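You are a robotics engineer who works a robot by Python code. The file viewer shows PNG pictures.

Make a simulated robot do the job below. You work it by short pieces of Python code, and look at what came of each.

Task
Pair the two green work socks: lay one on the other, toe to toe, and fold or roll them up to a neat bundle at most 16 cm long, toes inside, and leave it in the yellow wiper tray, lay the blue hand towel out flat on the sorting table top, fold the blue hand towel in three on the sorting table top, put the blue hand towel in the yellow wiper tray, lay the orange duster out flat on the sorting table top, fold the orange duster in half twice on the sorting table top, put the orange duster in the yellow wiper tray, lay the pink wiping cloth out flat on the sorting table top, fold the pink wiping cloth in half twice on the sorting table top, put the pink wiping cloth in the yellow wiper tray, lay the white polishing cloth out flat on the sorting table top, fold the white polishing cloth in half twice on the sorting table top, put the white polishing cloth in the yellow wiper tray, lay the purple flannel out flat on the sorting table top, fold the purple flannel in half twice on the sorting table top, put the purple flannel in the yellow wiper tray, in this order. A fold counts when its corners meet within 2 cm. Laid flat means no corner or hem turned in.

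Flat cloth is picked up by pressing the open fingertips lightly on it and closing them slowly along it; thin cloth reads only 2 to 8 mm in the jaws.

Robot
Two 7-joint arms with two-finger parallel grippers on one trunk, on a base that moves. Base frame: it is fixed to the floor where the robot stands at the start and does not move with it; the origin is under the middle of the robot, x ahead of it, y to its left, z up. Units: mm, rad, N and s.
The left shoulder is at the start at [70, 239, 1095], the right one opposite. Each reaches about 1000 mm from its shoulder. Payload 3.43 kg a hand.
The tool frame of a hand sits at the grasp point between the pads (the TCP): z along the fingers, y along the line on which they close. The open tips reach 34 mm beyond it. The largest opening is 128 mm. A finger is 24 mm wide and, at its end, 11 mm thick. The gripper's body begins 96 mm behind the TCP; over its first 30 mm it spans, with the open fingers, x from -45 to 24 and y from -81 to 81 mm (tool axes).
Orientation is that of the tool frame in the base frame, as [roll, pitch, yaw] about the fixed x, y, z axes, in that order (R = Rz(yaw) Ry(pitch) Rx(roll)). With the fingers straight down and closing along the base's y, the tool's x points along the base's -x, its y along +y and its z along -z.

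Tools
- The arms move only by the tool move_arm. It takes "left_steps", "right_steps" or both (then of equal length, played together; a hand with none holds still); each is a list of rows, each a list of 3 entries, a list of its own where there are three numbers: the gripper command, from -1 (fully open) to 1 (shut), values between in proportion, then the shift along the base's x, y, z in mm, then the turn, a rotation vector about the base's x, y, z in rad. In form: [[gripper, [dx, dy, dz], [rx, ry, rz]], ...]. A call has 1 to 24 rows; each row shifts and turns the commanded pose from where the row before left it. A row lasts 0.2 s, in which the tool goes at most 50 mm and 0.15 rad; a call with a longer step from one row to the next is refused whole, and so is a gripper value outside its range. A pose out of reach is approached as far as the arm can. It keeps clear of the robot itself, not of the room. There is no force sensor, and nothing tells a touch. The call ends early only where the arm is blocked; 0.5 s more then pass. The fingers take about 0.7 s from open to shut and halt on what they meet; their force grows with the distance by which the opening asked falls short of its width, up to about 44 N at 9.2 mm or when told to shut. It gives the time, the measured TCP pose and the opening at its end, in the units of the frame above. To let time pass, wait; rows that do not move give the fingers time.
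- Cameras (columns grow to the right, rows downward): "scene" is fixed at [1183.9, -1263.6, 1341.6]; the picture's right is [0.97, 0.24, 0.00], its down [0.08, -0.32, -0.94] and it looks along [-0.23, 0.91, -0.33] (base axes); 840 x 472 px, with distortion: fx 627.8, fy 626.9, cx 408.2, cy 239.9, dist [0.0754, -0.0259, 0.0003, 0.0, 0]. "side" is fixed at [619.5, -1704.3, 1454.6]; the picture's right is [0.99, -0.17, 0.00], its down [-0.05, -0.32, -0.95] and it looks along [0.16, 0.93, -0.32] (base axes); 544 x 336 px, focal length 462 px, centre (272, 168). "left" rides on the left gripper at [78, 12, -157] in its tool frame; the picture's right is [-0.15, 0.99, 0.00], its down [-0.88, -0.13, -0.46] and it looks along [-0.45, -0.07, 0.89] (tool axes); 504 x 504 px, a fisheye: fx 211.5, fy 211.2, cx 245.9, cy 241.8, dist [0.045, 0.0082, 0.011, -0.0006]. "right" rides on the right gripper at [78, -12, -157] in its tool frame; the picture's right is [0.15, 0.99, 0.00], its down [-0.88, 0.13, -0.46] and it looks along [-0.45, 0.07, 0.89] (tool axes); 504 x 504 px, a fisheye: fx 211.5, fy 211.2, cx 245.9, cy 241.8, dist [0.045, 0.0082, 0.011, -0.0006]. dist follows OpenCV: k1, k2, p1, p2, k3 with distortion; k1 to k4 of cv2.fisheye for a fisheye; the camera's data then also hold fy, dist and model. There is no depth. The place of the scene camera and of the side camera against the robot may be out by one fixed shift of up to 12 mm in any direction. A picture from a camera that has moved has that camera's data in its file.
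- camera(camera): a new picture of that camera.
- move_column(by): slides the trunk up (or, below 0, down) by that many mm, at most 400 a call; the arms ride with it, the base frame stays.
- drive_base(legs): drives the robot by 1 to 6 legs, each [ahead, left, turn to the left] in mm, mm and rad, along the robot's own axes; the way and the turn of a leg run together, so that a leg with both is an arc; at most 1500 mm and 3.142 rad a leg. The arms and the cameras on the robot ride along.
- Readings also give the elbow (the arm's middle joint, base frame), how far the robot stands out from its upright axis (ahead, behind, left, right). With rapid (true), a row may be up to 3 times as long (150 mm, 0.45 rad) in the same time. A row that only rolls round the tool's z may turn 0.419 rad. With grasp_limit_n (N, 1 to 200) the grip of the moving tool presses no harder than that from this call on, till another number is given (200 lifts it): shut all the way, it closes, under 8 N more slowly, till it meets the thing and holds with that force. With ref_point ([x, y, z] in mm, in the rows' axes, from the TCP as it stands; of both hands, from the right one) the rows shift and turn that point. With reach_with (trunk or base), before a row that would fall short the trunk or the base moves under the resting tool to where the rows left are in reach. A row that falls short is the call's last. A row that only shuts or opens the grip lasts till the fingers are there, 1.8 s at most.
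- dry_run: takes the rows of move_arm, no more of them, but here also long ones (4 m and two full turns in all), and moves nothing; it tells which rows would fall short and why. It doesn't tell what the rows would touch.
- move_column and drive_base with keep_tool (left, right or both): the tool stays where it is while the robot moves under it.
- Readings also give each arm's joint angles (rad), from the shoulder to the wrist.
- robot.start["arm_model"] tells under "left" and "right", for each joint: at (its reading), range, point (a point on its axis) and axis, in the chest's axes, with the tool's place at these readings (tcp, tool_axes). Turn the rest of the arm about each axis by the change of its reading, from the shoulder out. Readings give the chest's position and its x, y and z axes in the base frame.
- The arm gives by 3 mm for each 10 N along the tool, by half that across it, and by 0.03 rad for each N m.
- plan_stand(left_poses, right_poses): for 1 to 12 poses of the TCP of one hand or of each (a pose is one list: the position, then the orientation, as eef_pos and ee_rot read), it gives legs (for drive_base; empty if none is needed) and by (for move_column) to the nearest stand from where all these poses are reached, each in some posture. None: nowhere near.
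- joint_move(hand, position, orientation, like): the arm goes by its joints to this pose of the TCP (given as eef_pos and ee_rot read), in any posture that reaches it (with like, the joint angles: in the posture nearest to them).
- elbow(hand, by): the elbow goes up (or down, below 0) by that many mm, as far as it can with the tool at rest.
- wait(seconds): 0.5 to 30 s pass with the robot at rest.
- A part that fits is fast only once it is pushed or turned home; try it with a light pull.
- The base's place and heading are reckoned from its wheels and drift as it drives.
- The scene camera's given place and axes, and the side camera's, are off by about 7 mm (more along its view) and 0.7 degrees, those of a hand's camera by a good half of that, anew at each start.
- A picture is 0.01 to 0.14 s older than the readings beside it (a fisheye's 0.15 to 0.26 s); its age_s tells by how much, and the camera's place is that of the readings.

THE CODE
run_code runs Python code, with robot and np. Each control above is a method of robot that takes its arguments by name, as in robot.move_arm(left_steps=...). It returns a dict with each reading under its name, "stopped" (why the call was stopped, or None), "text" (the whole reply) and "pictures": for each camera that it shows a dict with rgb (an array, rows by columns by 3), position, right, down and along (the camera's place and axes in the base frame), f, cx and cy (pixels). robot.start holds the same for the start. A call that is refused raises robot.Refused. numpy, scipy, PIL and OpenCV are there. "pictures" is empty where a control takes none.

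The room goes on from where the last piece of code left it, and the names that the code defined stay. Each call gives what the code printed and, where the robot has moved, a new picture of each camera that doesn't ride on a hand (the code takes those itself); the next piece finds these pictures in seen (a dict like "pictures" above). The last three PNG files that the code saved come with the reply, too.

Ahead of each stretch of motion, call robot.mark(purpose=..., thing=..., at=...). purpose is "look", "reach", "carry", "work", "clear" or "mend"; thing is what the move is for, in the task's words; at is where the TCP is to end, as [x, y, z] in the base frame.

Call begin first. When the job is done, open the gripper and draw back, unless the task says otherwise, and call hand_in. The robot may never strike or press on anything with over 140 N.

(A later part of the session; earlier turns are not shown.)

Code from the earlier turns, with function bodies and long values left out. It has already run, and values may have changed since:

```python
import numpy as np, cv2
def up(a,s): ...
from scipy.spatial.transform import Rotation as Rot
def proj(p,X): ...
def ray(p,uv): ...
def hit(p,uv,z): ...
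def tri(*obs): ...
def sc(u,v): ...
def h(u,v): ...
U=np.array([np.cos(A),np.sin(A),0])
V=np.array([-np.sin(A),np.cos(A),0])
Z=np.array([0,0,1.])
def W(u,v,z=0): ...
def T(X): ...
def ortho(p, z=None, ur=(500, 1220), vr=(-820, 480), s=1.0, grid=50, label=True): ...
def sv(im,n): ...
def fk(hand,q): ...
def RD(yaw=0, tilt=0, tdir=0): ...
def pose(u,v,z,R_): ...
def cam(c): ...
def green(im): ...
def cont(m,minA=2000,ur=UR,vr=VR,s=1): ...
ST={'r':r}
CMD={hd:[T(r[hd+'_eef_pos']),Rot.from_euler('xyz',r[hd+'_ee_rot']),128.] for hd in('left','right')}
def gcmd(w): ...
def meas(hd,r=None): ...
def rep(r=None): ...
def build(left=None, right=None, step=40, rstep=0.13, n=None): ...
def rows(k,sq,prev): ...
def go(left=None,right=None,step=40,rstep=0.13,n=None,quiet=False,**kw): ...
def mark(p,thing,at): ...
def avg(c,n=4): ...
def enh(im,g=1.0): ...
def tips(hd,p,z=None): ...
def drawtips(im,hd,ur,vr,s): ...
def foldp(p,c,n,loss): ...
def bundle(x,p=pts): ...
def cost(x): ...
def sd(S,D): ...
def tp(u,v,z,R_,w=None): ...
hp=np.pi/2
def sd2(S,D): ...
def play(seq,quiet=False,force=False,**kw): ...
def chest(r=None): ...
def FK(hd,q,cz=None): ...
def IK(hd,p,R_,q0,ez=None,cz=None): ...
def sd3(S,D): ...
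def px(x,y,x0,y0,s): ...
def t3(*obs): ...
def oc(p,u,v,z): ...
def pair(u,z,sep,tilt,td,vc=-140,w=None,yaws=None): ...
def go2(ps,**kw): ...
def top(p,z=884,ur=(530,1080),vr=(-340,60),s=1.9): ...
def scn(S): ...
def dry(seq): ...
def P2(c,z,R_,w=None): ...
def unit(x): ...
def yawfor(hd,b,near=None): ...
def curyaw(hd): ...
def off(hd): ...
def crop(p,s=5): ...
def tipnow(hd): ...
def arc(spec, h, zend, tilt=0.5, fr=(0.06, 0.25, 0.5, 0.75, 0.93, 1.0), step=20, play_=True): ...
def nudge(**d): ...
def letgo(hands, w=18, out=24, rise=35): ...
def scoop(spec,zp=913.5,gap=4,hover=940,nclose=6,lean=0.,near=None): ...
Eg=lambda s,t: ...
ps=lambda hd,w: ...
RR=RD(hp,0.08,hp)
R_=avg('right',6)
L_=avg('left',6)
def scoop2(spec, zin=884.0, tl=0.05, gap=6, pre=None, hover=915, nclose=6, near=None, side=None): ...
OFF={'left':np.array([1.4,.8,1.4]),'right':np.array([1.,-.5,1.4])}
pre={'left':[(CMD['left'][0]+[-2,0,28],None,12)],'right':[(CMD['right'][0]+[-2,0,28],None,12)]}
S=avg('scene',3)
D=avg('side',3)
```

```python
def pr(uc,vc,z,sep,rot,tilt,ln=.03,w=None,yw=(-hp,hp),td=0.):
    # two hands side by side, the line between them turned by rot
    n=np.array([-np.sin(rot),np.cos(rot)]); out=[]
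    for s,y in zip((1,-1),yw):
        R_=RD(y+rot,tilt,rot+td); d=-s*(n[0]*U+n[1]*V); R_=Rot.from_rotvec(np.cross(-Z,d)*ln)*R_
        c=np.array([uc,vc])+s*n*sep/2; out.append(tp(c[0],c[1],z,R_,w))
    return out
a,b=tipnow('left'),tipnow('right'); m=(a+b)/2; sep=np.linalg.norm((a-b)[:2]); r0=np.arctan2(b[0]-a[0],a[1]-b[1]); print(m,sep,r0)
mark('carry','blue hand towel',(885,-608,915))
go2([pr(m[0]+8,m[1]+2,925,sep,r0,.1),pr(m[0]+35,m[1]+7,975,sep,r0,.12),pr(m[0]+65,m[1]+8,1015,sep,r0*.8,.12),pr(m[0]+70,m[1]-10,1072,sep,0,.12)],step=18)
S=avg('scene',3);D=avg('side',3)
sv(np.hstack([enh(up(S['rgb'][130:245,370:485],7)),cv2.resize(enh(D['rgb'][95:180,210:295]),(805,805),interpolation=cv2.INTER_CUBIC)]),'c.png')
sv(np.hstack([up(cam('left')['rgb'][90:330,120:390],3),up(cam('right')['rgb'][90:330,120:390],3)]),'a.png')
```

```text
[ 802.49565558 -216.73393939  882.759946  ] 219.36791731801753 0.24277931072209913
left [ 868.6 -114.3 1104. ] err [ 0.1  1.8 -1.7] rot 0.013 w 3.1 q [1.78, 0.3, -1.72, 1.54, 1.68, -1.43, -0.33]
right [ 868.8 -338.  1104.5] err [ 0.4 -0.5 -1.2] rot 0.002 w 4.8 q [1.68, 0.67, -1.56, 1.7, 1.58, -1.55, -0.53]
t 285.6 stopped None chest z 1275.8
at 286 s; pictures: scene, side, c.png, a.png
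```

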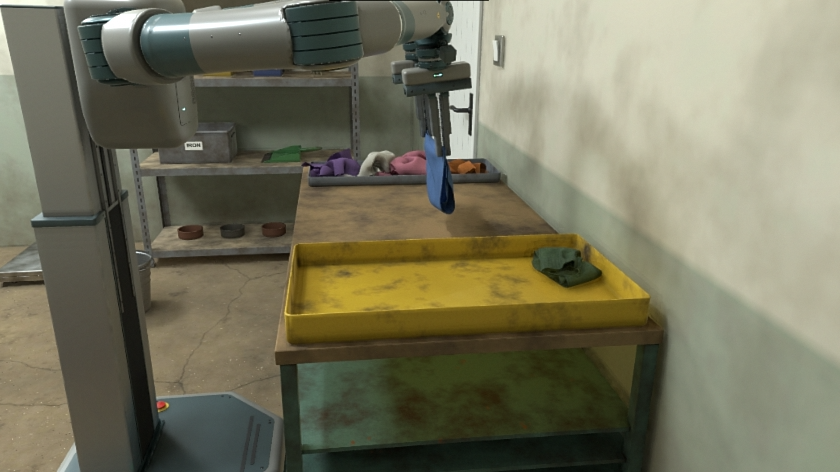

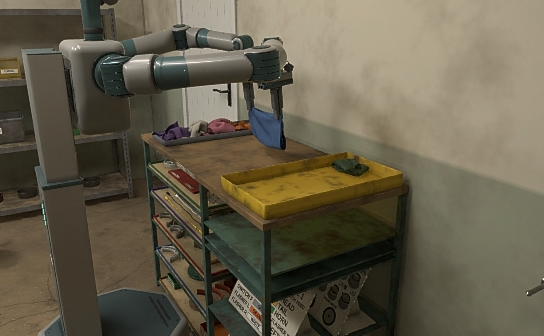

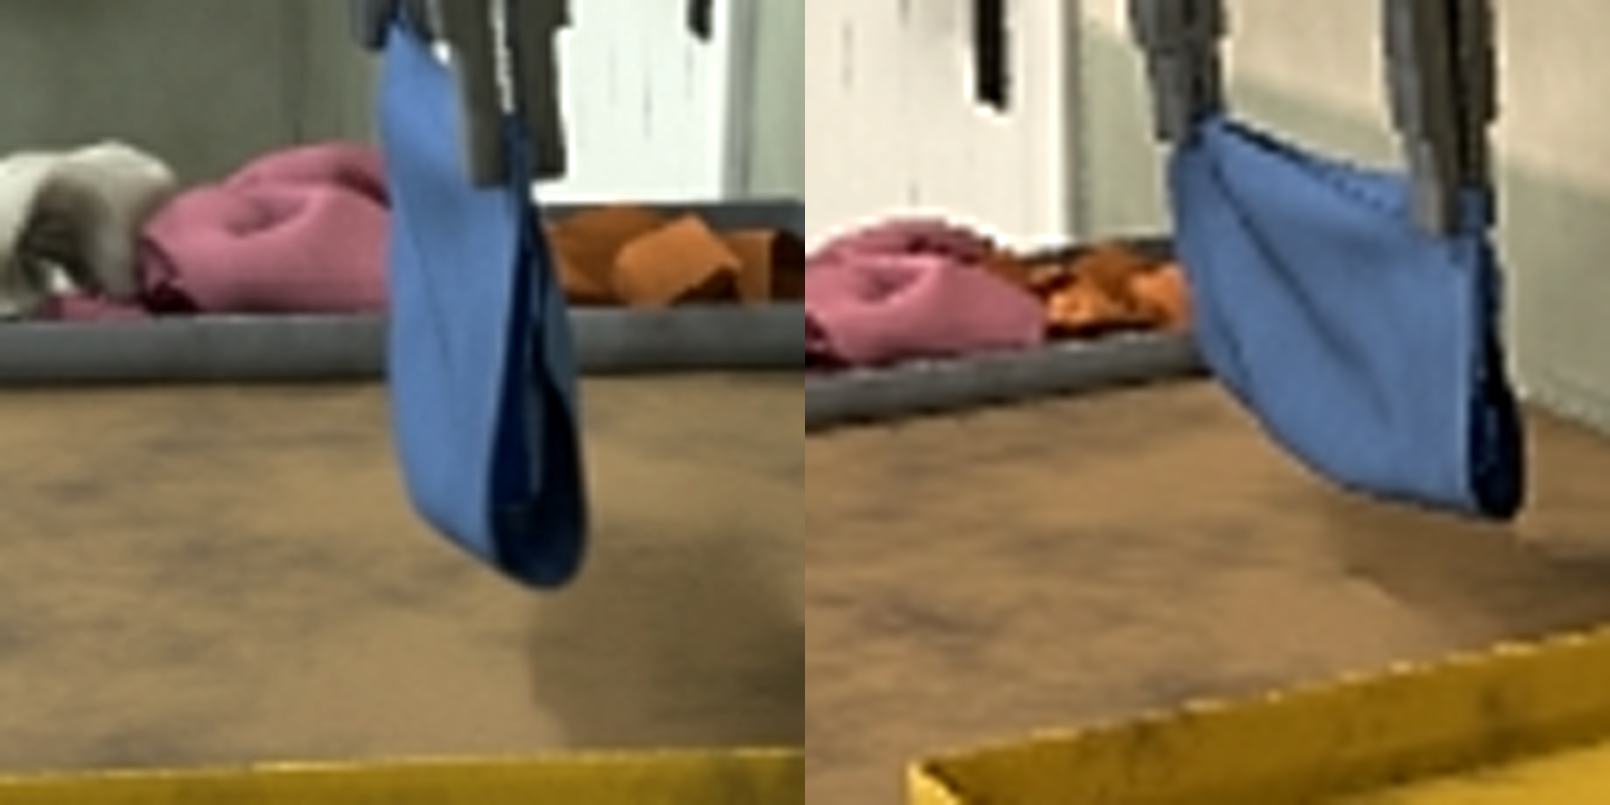

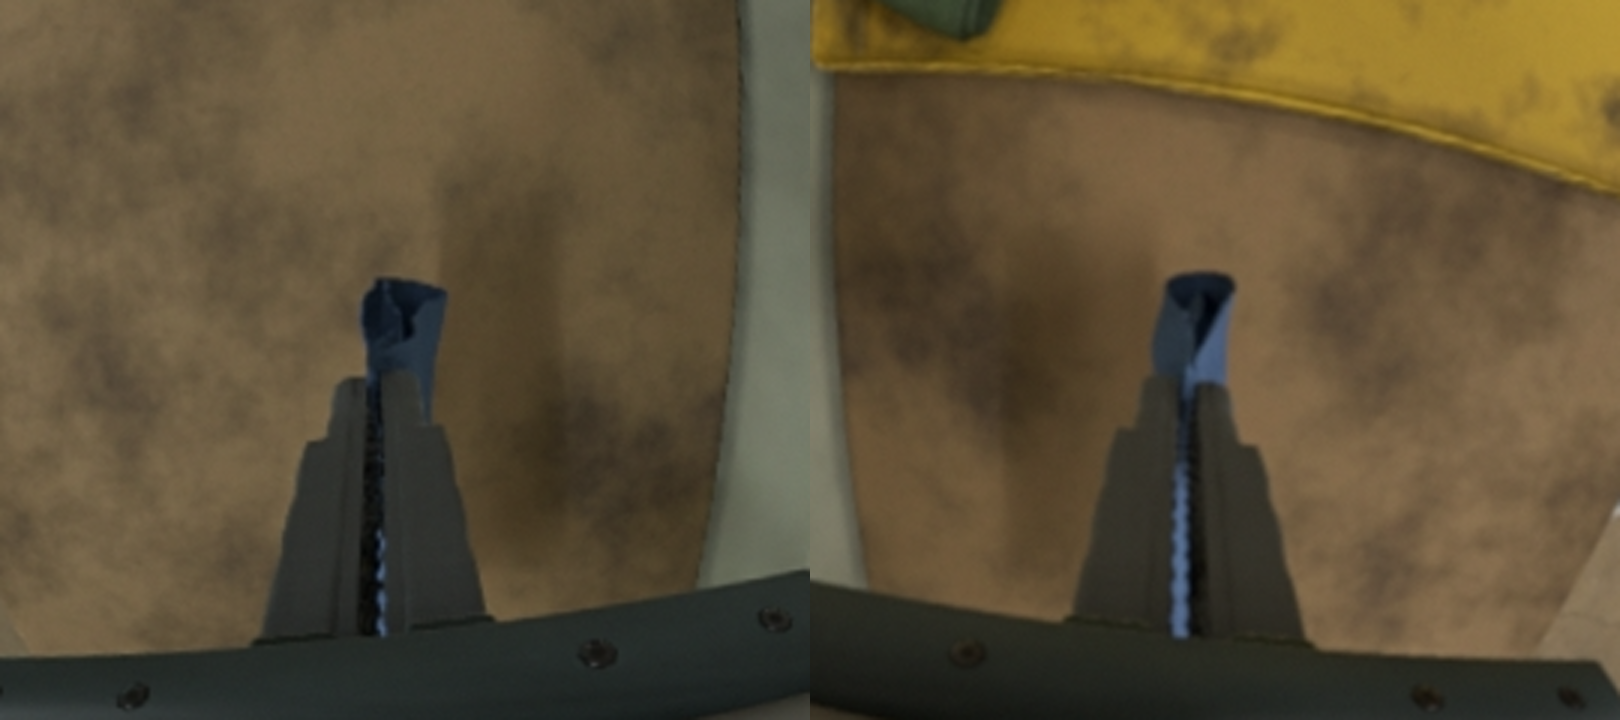

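```python
S=avg('scene',10);D=avg('side',10);R_=avg('right',10);L_=avg('left',10)
g=lambda im:(255*np.clip(im/ np.percentile(im,97),0,1)**.55).astype(np.uint8)
sv(np.hstack([g(up(S['rgb'][145:220,420:465],12).astype(float)),g(cv2.resize(D['rgb'][110:155,265:295],(600,900),interpolation=cv2.INTER_CUBIC).astype(float))]),'c.png')
sv(np.hstack([g(up(L_['rgb'][170:240,225:285],12).astype(float)),g(up(R_['rgb'][170:240,220:280],12).astype(float))]),'a.png')
```

```text
at 286 s; pictures: c.png, a.png
```

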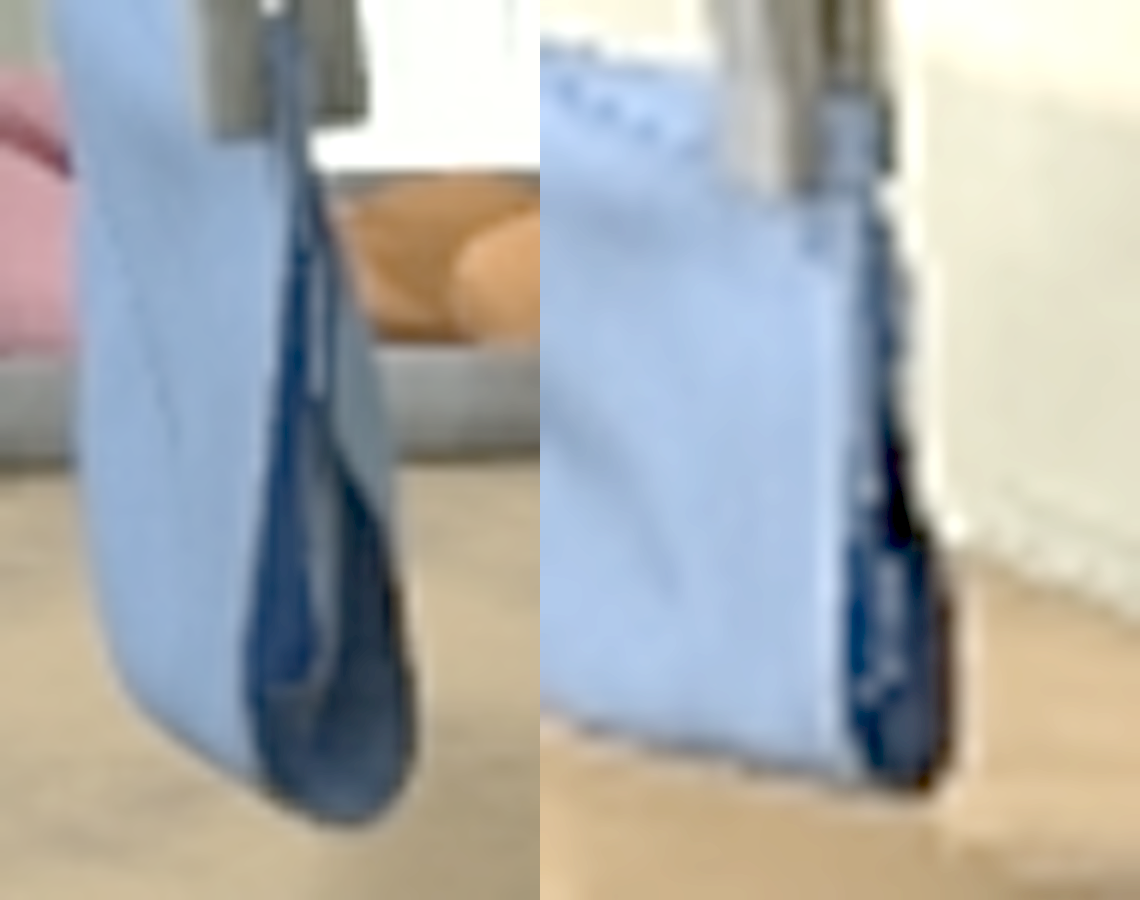

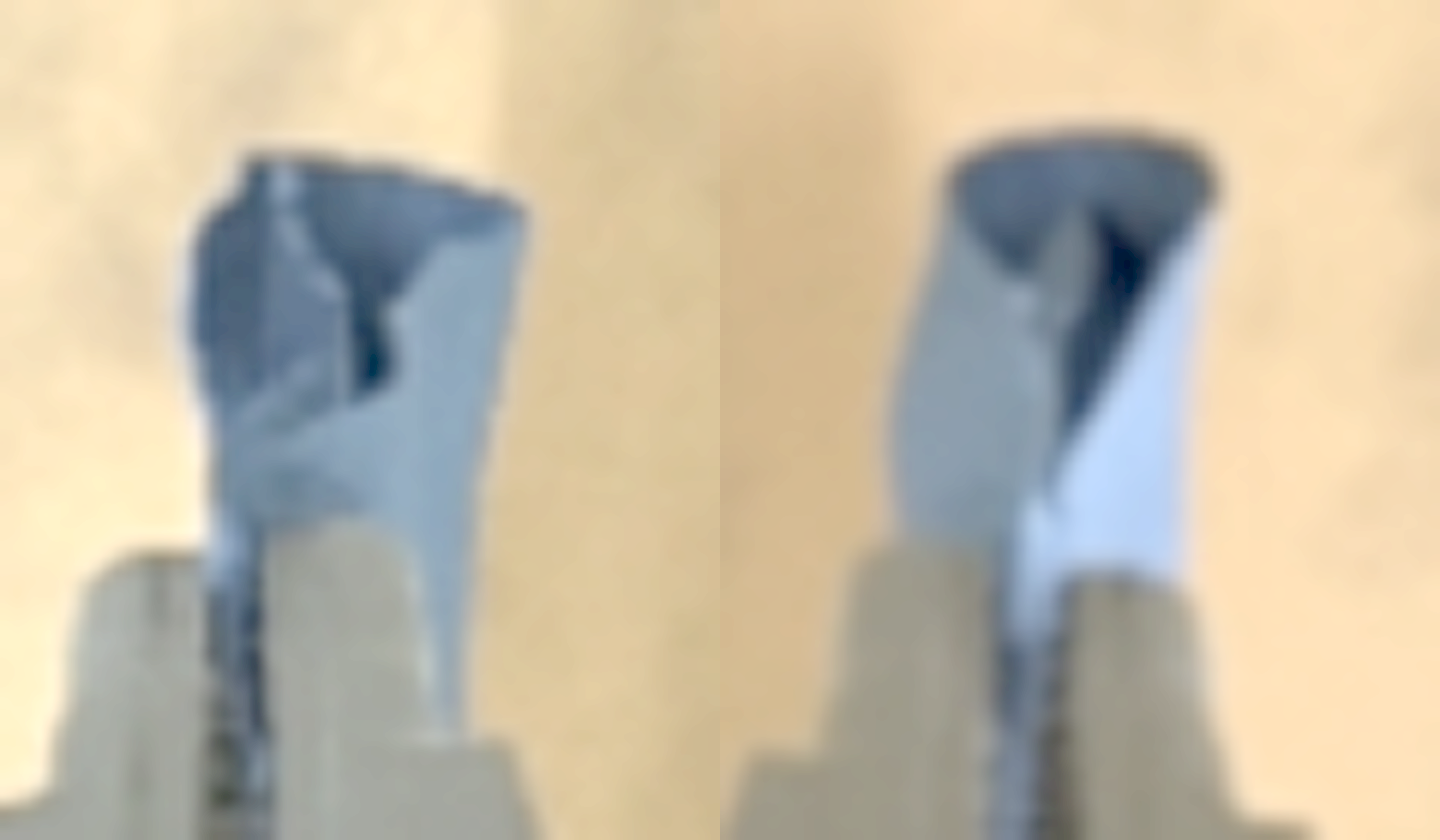

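```python
def vplane(p,v,ur,zr,s=6,grid=10):
    us=np.arange(ur[0],ur[1],1/s); zs=np.arange(zr[1],zr[0],-1/s); zz,uu=np.meshgrid(zs,us,indexing='ij')
    q=proj(p,uu[...,None]*U+v*V+zz[...,None]*Z).astype(np.float32)
    im=cv2.remap(p['rgb'],q[...,0],q[...,1],cv2.INTER_CUBIC); im=(255*np.clip(im/np.percentile(im,90),0,1)**.6).astype(np.uint8)
    ov=im.copy()
    for u in range(int(np.ceil(ur[0]/grid))*grid,ur[1],grid): cv2.line(ov,(int((u-ur[0])*s),0),(int((u-ur[0])*s),im.shape[0]),(255,0,0),1)
    for z in range(int(np.ceil(zr[0]/grid))*grid,zr[1],grid): cv2.line(ov,(0,int((zr[1]-z)*s)),(im.shape[1],int((zr[1]-z)*s)),(255,0,0),1)
    im=cv2.addWeighted(im,.8,ov,.2,0)
    for u in range(int(np.ceil(ur[0]/20))*20,ur[1],20): cv2.putText(im,str(u),(int((u-ur[0])*s)-12,12),0,.4,(200,0,0),1)
    for z in range(int(np.ceil(zr[0]/20))*20,zr[1],20): cv2.putText(im,str(z),(2,int((zr[1]-z)*s)+4),0,.4,(200,0,0),1)
    return im
print(tipnow('right'),tipnow('left'))
sv(np.hstack([vplane(S,-356,(840,920),(930,1110),5.5),vplane(D,-356,(840,920),(930,1110),5.5),vplane(R_,-356,(840,920),(930,1110),5.5)]),'a.png')
```

```text
[ 872.49565558 -336.41789805 1072.        ] [ 872.49565558 -117.04998073 1072.        ]
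at 286 s; pictures: a.png
```

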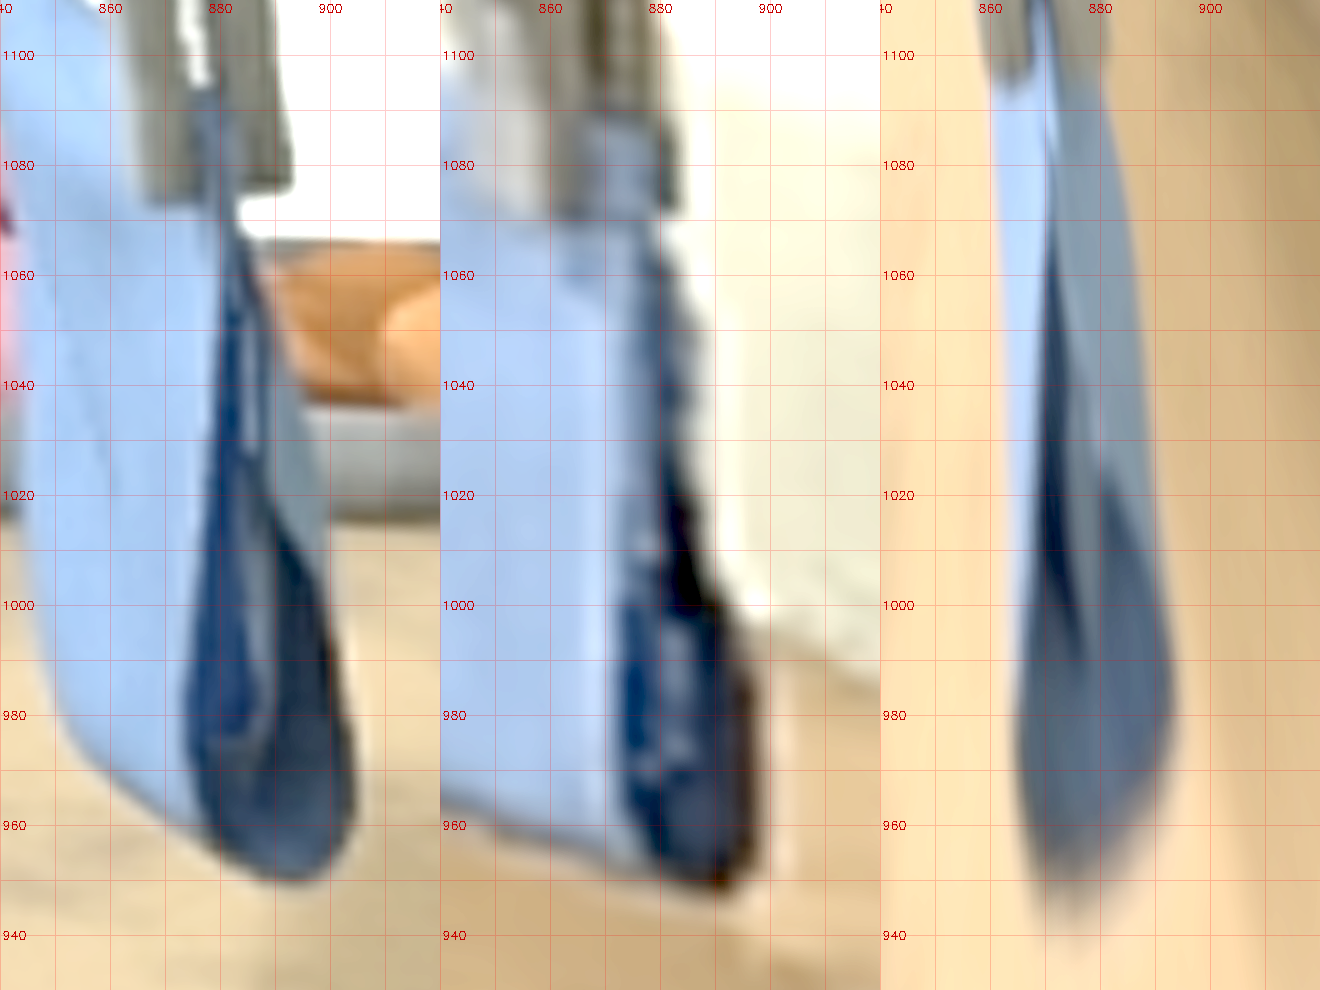

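```python
def drive(du,dv):
    o={h:off(h) for h in CMD}; dr={h:CMD[h][1]*meas(h)[1].inv() for h in CMD}
    r=robot.drive_base(legs=[[du,dv,0.]]); ST['r']=r
    for h in CMD:
        p,R_,w=meas(h); CMD[h][0]=p+o[h]; CMD[h][1]=dr[h]*R_
    print(r['stopped'],{k:v for k,v in r.items() if 'base' in k}); return r
def column(by,keep=None):
    o={h:off(h) for h in CMD}; dr={h:CMD[h][1]*meas(h)[1].inv() for h in CMD}
    r=robot.move_column(by=by,**({'keep_tool':keep} if keep else {})); ST['r']=r
    for h in CMD:
        p,R_,w=meas(h); CMD[h][0]=p+o[h]; CMD[h][1]=dr[h]*R_
    print(r['stopped'],'chest',r['chest position'][2]); return r
sep=220.
go2([pr(885,-270,1092,sep,0,.16),pr(905,-340,1092,sep,0,.22)],step=25,quiet=True)
drive(0,-262); rep()
S=avg('scene',3);D=avg('side',3);R_=avg('right',3);L_=avg('left',3)
sv(np.hstack([top(L_,935,(520,1180),(-620,-380),1.5),top(R_,935,(520,1180),(-820,-580),1.5)]),'a.png')
sv(np.hstack([L_['rgb'],R_['rgb']]),'b.png')
```

```text
None {}
left [ 895.5 -485.5 1124.2] err [-2.   1.4 -0.9] rot 0.012 w 3.1 q [1.8, 0.05, -1.7, 1.31, 1.63, -1.42, -0.3]
right [ 896.5 -709.5 1125.3] err [-0.   0.9  0.5] rot 0.005 w 4.8 q [1.69, 0.84, -1.52, 1.66, 1.52, -1.52, -0.76]
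t 289.6 stopped None chest z 1275.2
at 290 s; pictures: scene, side, a.png, b.png
```

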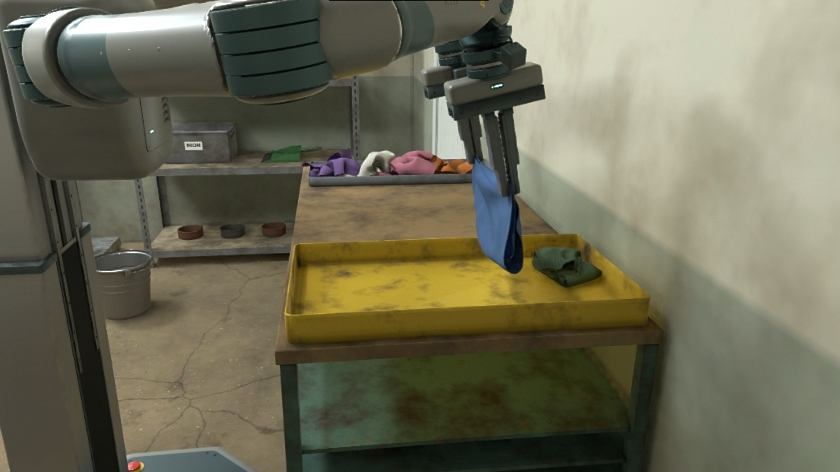

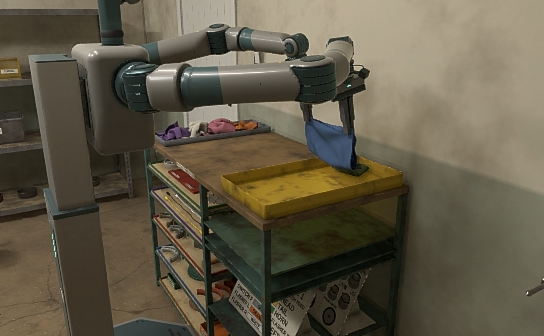

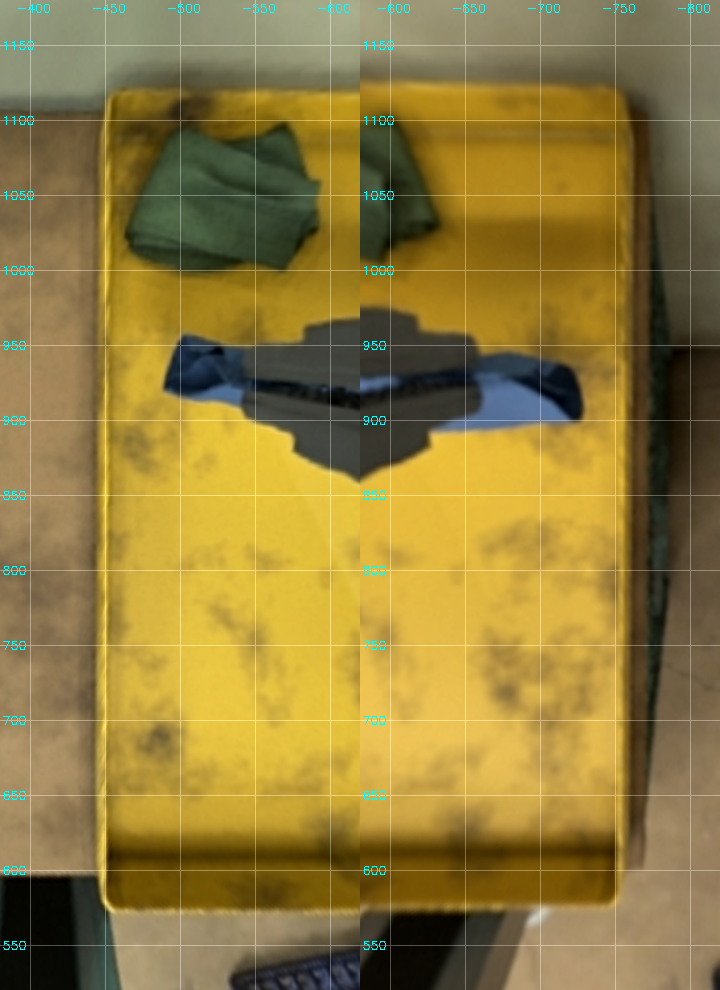

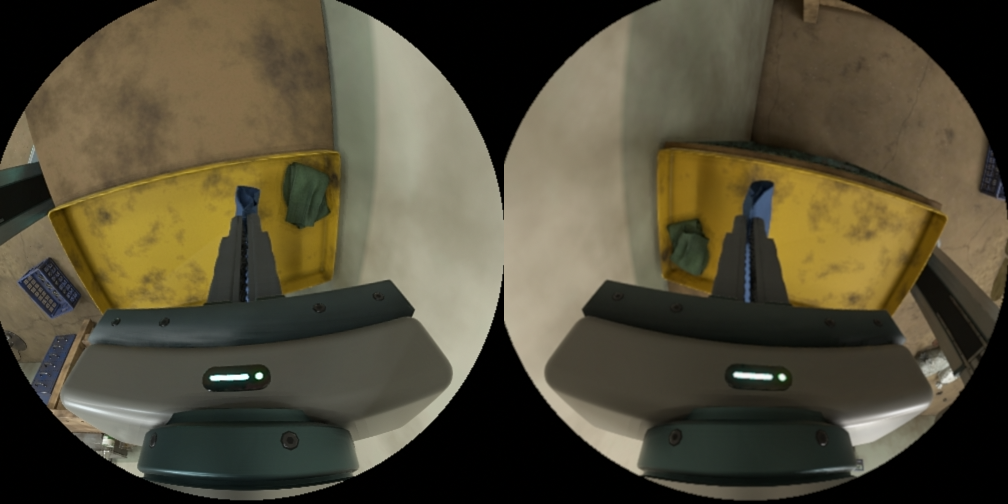

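```python
a,b=tipnow('left'),tipnow('right'); print(a,b); vc=-599
go2([pr(955,vc,1070,sep,0,.3),pr(980,vc,1028,sep,0,.35),pr(966,vc,1002,sep,0,.4),pr(936,vc,978,sep,0,.48),pr(906,vc,950,sep,0,.56),pr(880,vc,921,sep,0,.64),pr(862,vc,899,sep,0,.68)],step=[25,20,14,16,16,14,10])
S=avg('scene',3);D=avg('side',3);R_=avg('right',3);L_=avg('left',3)
sv(np.hstack([top(L_,892,(820,1040),(-600,-440),4),top(R_,892,(820,1040),(-770,-610),4)]),'a.png')
sv(sd3(S,D),'b.png')
```

```text
[ 904.85486755 -487.98018817 1091.89465225] [ 903.79760437 -709.25650259 1091.58005309]
left [ 839.5 -489.7  924.6] err [-1.1 -1.5 -0.8] rot 0.009 w 3.1 q [1.57, 0.02, -2.03, 1.75, 0.78, -1.31, 0.45]
right [ 839.5 -711.1  925. ] err [-1.1 -1.3 -0.4] rot 0.005 w 4.7 q [1.23, 1.04, -1.62, 2.1, 0.56, -1.09, -0.22]
t 295.3 stopped None chest z 1275.4
at 295 s; pictures: scene, side, a.png, b.png
```

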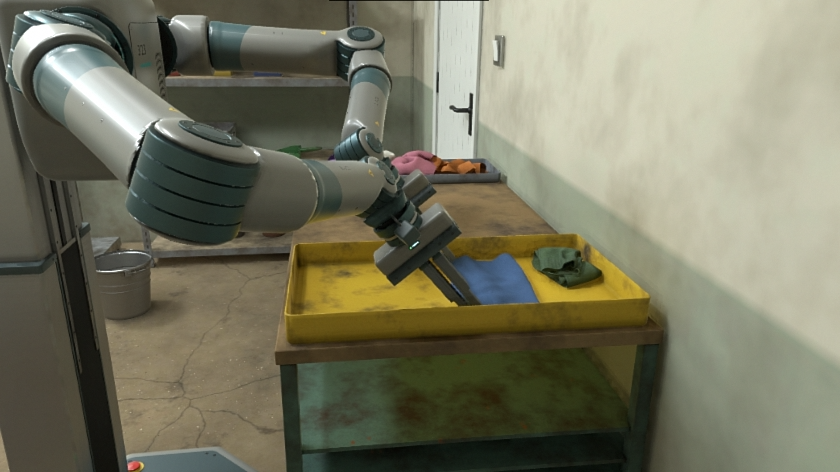

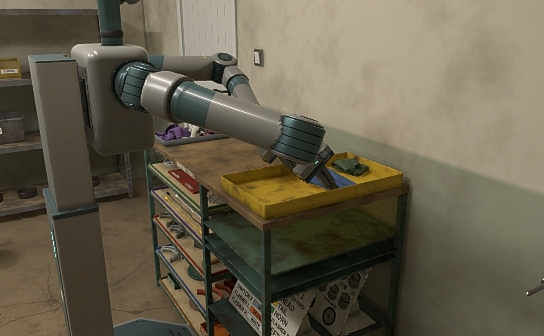

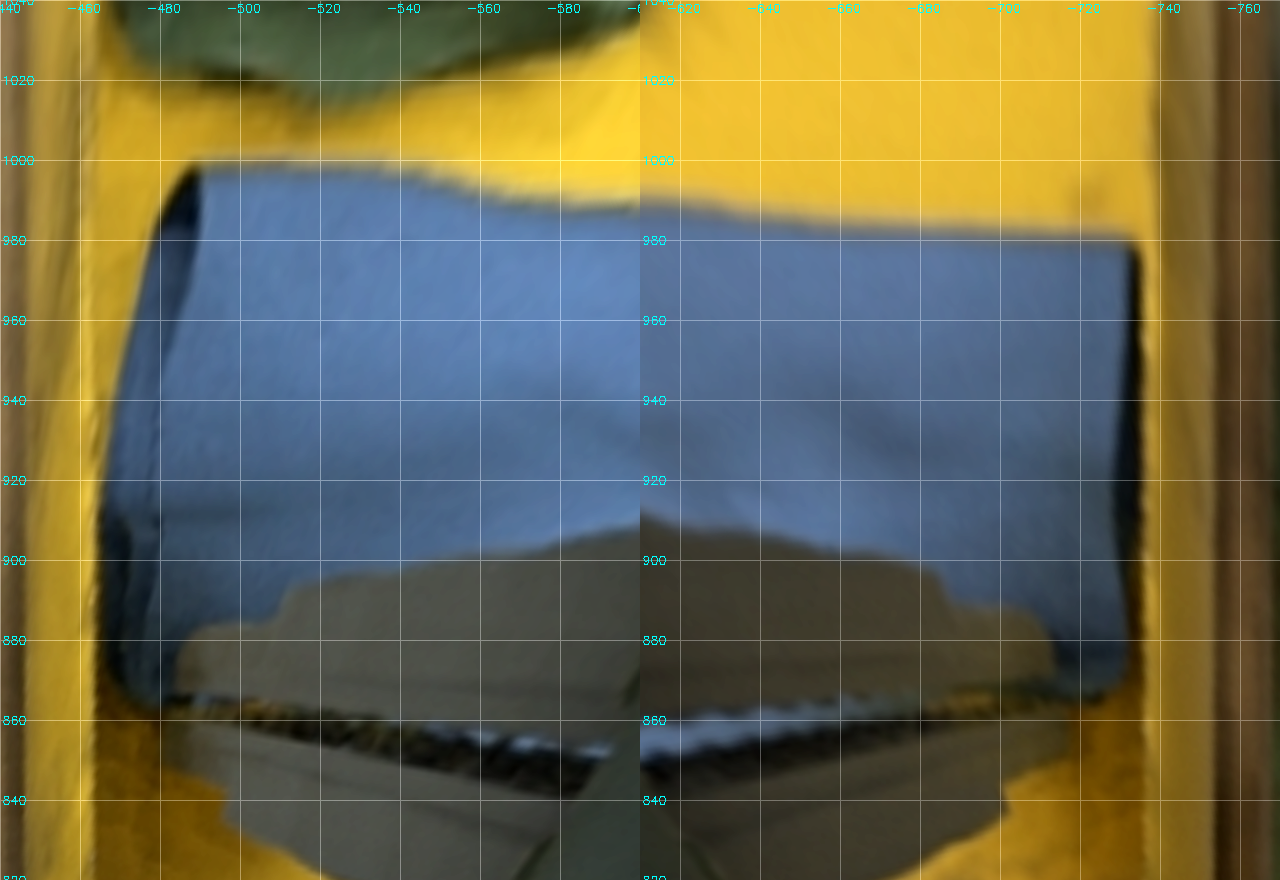

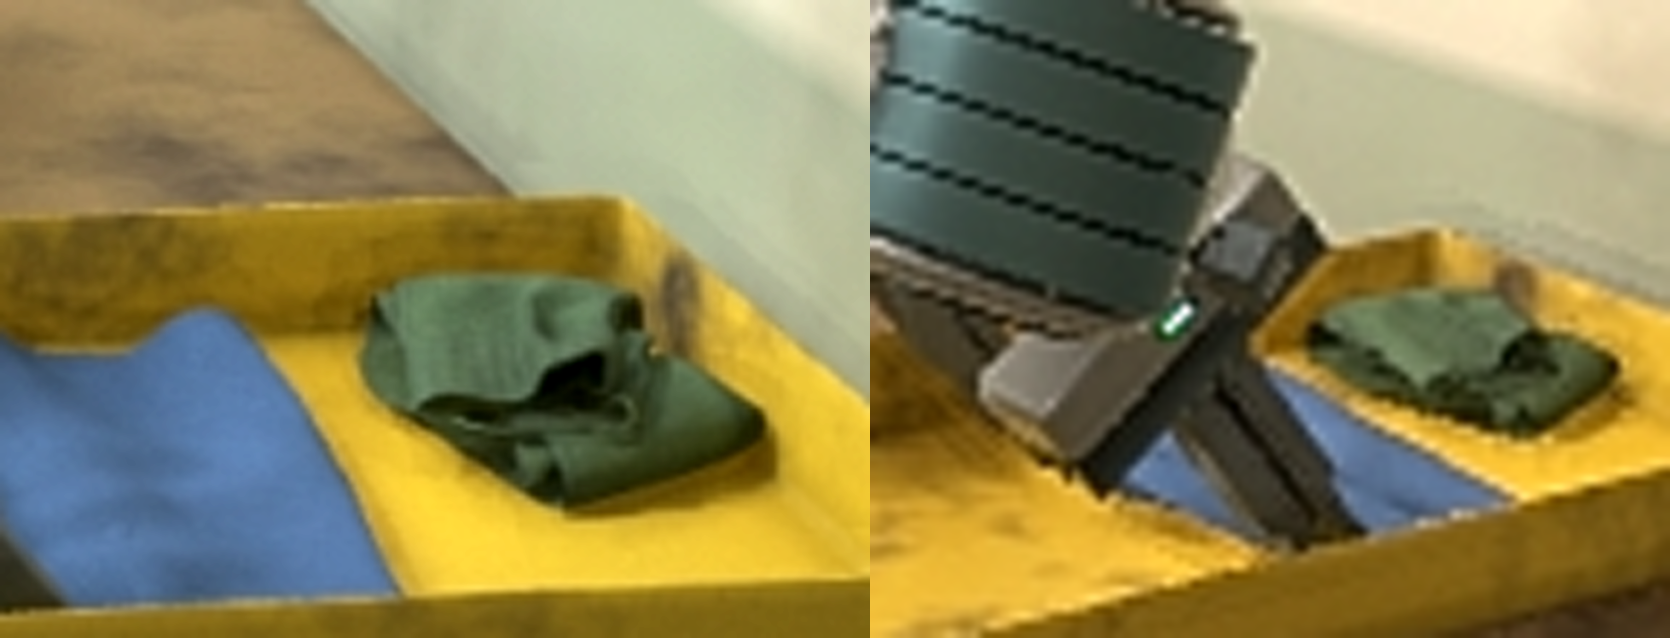

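```python
mark('clear','blue hand towel',(810,-600,990))
letgo(['left','right'],w=20,out=32,rise=55)
S=avg('scene',3);D=avg('side',3);R_=avg('right',5);L_=avg('left',5)
sv(np.hstack([top(L_,892,(810,1030),(-600,-440),4),top(R_,892,(810,1030),(-770,-610),4)]),'a.png')
sv(np.hstack([enh(up(S['rgb'][235:320,420:560],6.5)),cv2.resize(enh(D['rgb'][150:200,290:365]),(828,552),interpolation=cv2.INTER_CUBIC)]),'b.png')
```

```text
at 297 s; pictures: scene, side, a.png, b.png
```

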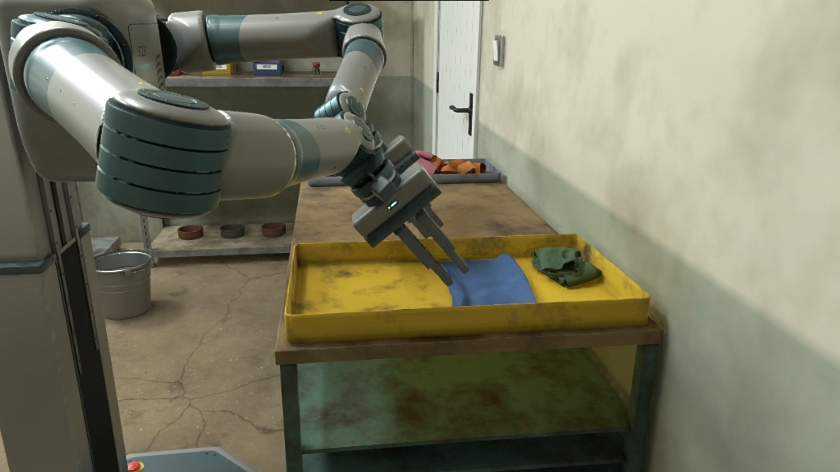

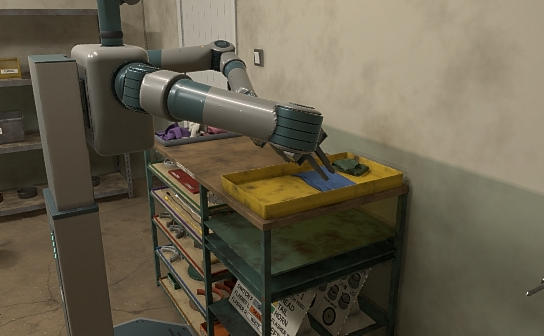

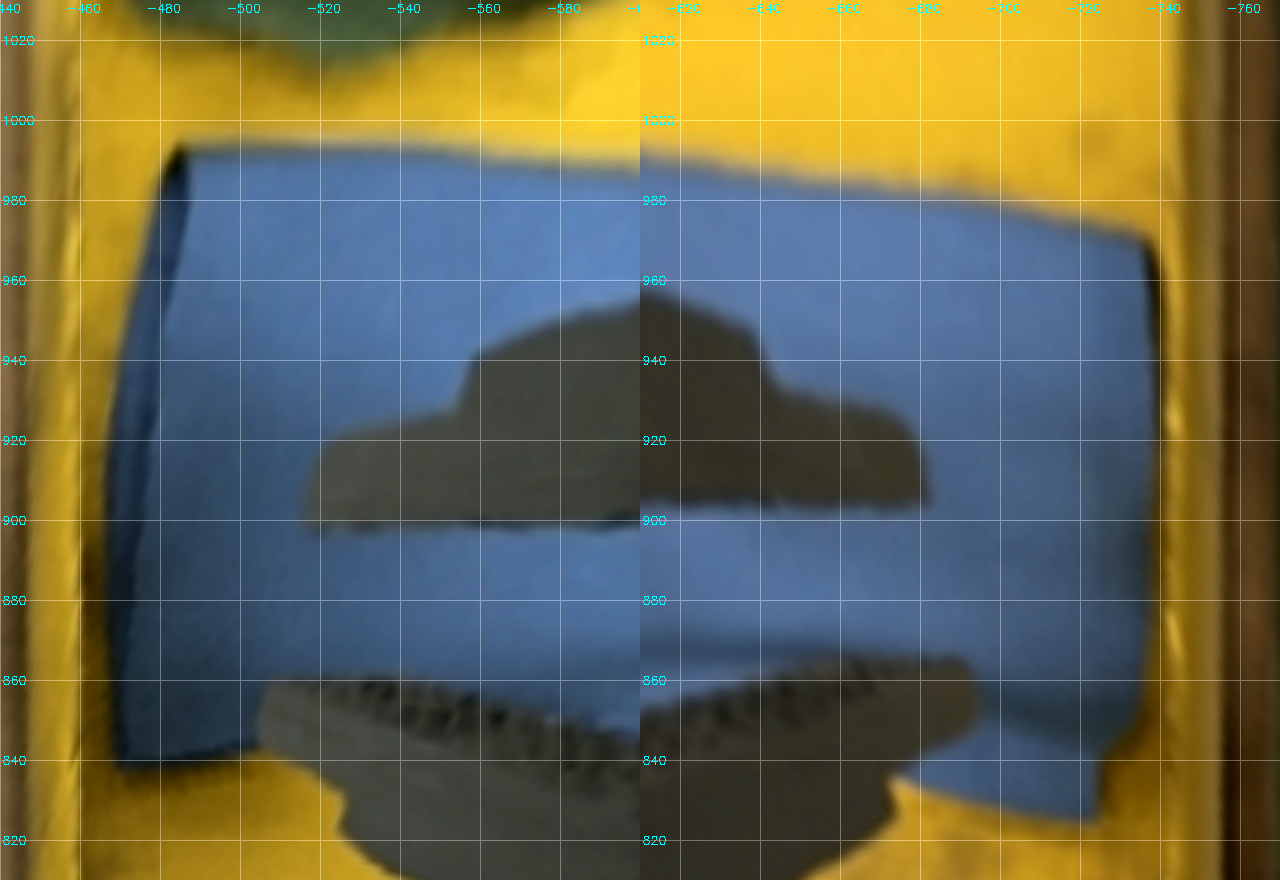

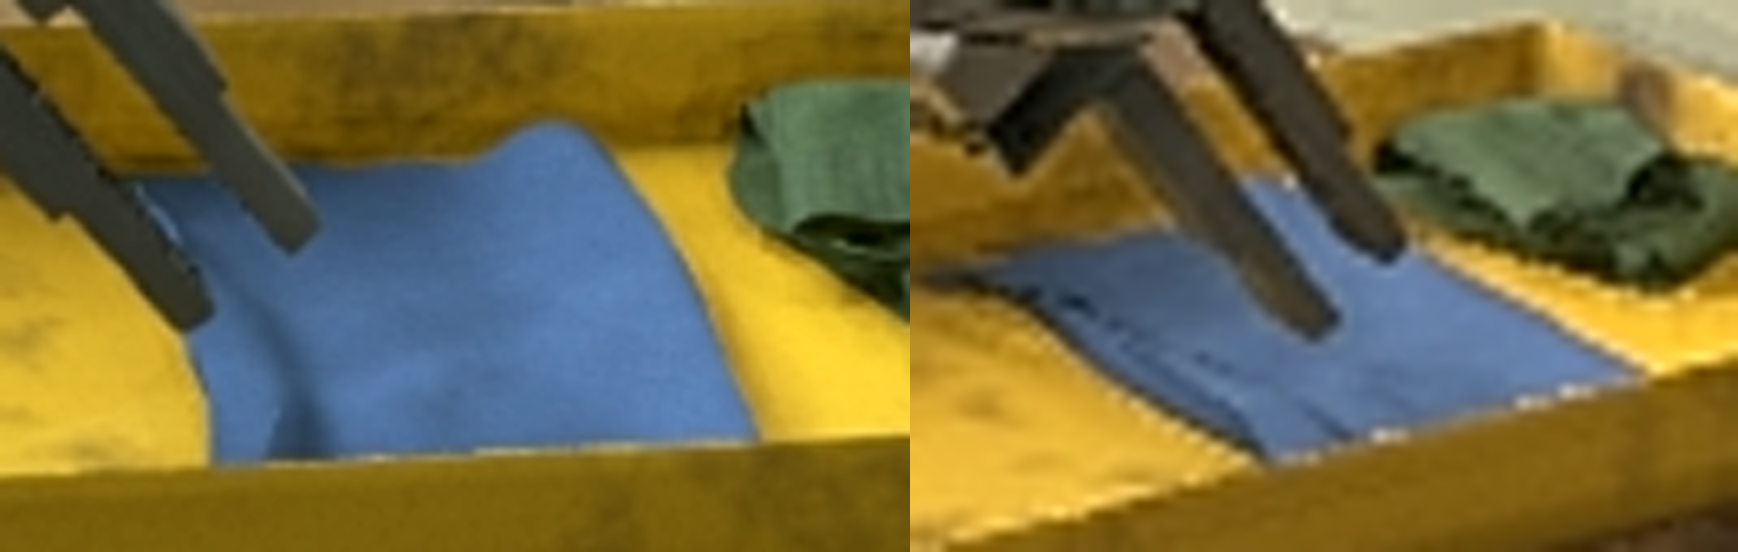

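```python
mark('clear','blue hand towel',(750,-690,1010))
go([tp(780,-440,1000,RD(-.5,.35,0),45)],[tp(765,-700,975,RD(.45,.35,0),45)],step=30)
S=avg('scene',5);D=avg('side',5);R_=avg('right',6);L_=avg('left',6)
sv(np.hstack([top(L_,890,(810,1030),(-600,-440),4),top(R_,890,(810,1030),(-770,-610),4)]),'a.png')
def look(p,c,fov=.5,n=800,upv=None):
    # pinhole view from the camera's place toward table point c
    X=W(*c); a=unit(X-p['position']); r=unit(np.cross(a,Z if upv is None else upv)); d=np.cross(a,r)
    t=np.linspace(-fov/2,fov/2,n); tt=t[int(n*.15):int(n*.85)]; xx,yy=np.meshgrid(t,tt)
    q=proj(p,p['position']+300*(a+xx[...,None]*r+yy[...,None]*d)).astype(np.float32)
    return enh(cv2.remap(p['rgb'],q[...,0],q[...,1],cv2.INTER_CUBIC))
sv(np.hstack([look(L_,(860,-510,890)),look(R_,(860,-690,890))]),'c.png')
sv(np.hstack([enh(up(S['rgb'][235:320,420:560],6.5)),cv2.resize(enh(D['rgb'][150:200,290:365]),(828,552),interpolation=cv2.INTER_CUBIC)]),'b.png')
```

```text
left [ 766.9 -441.9 1030.4] err [-1.5 -1.9 -1.5] rot 0.012 w 45.0 q [1.58, 0.21, -1.63, 1.95, 1.22, -1.57, 1.25]
right [ 752.8 -700.9 1006.7] err [-0.5 -0.9 -0.2] rot 0.004 w 44.7 q [1.31, 1.07, -1.39, 2.26, 1.13, -1.49, 0.74]
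t 299.9 stopped None chest z 1273.4
at 300 s; pictures: scene, side, a.png, c.png, b.png
```

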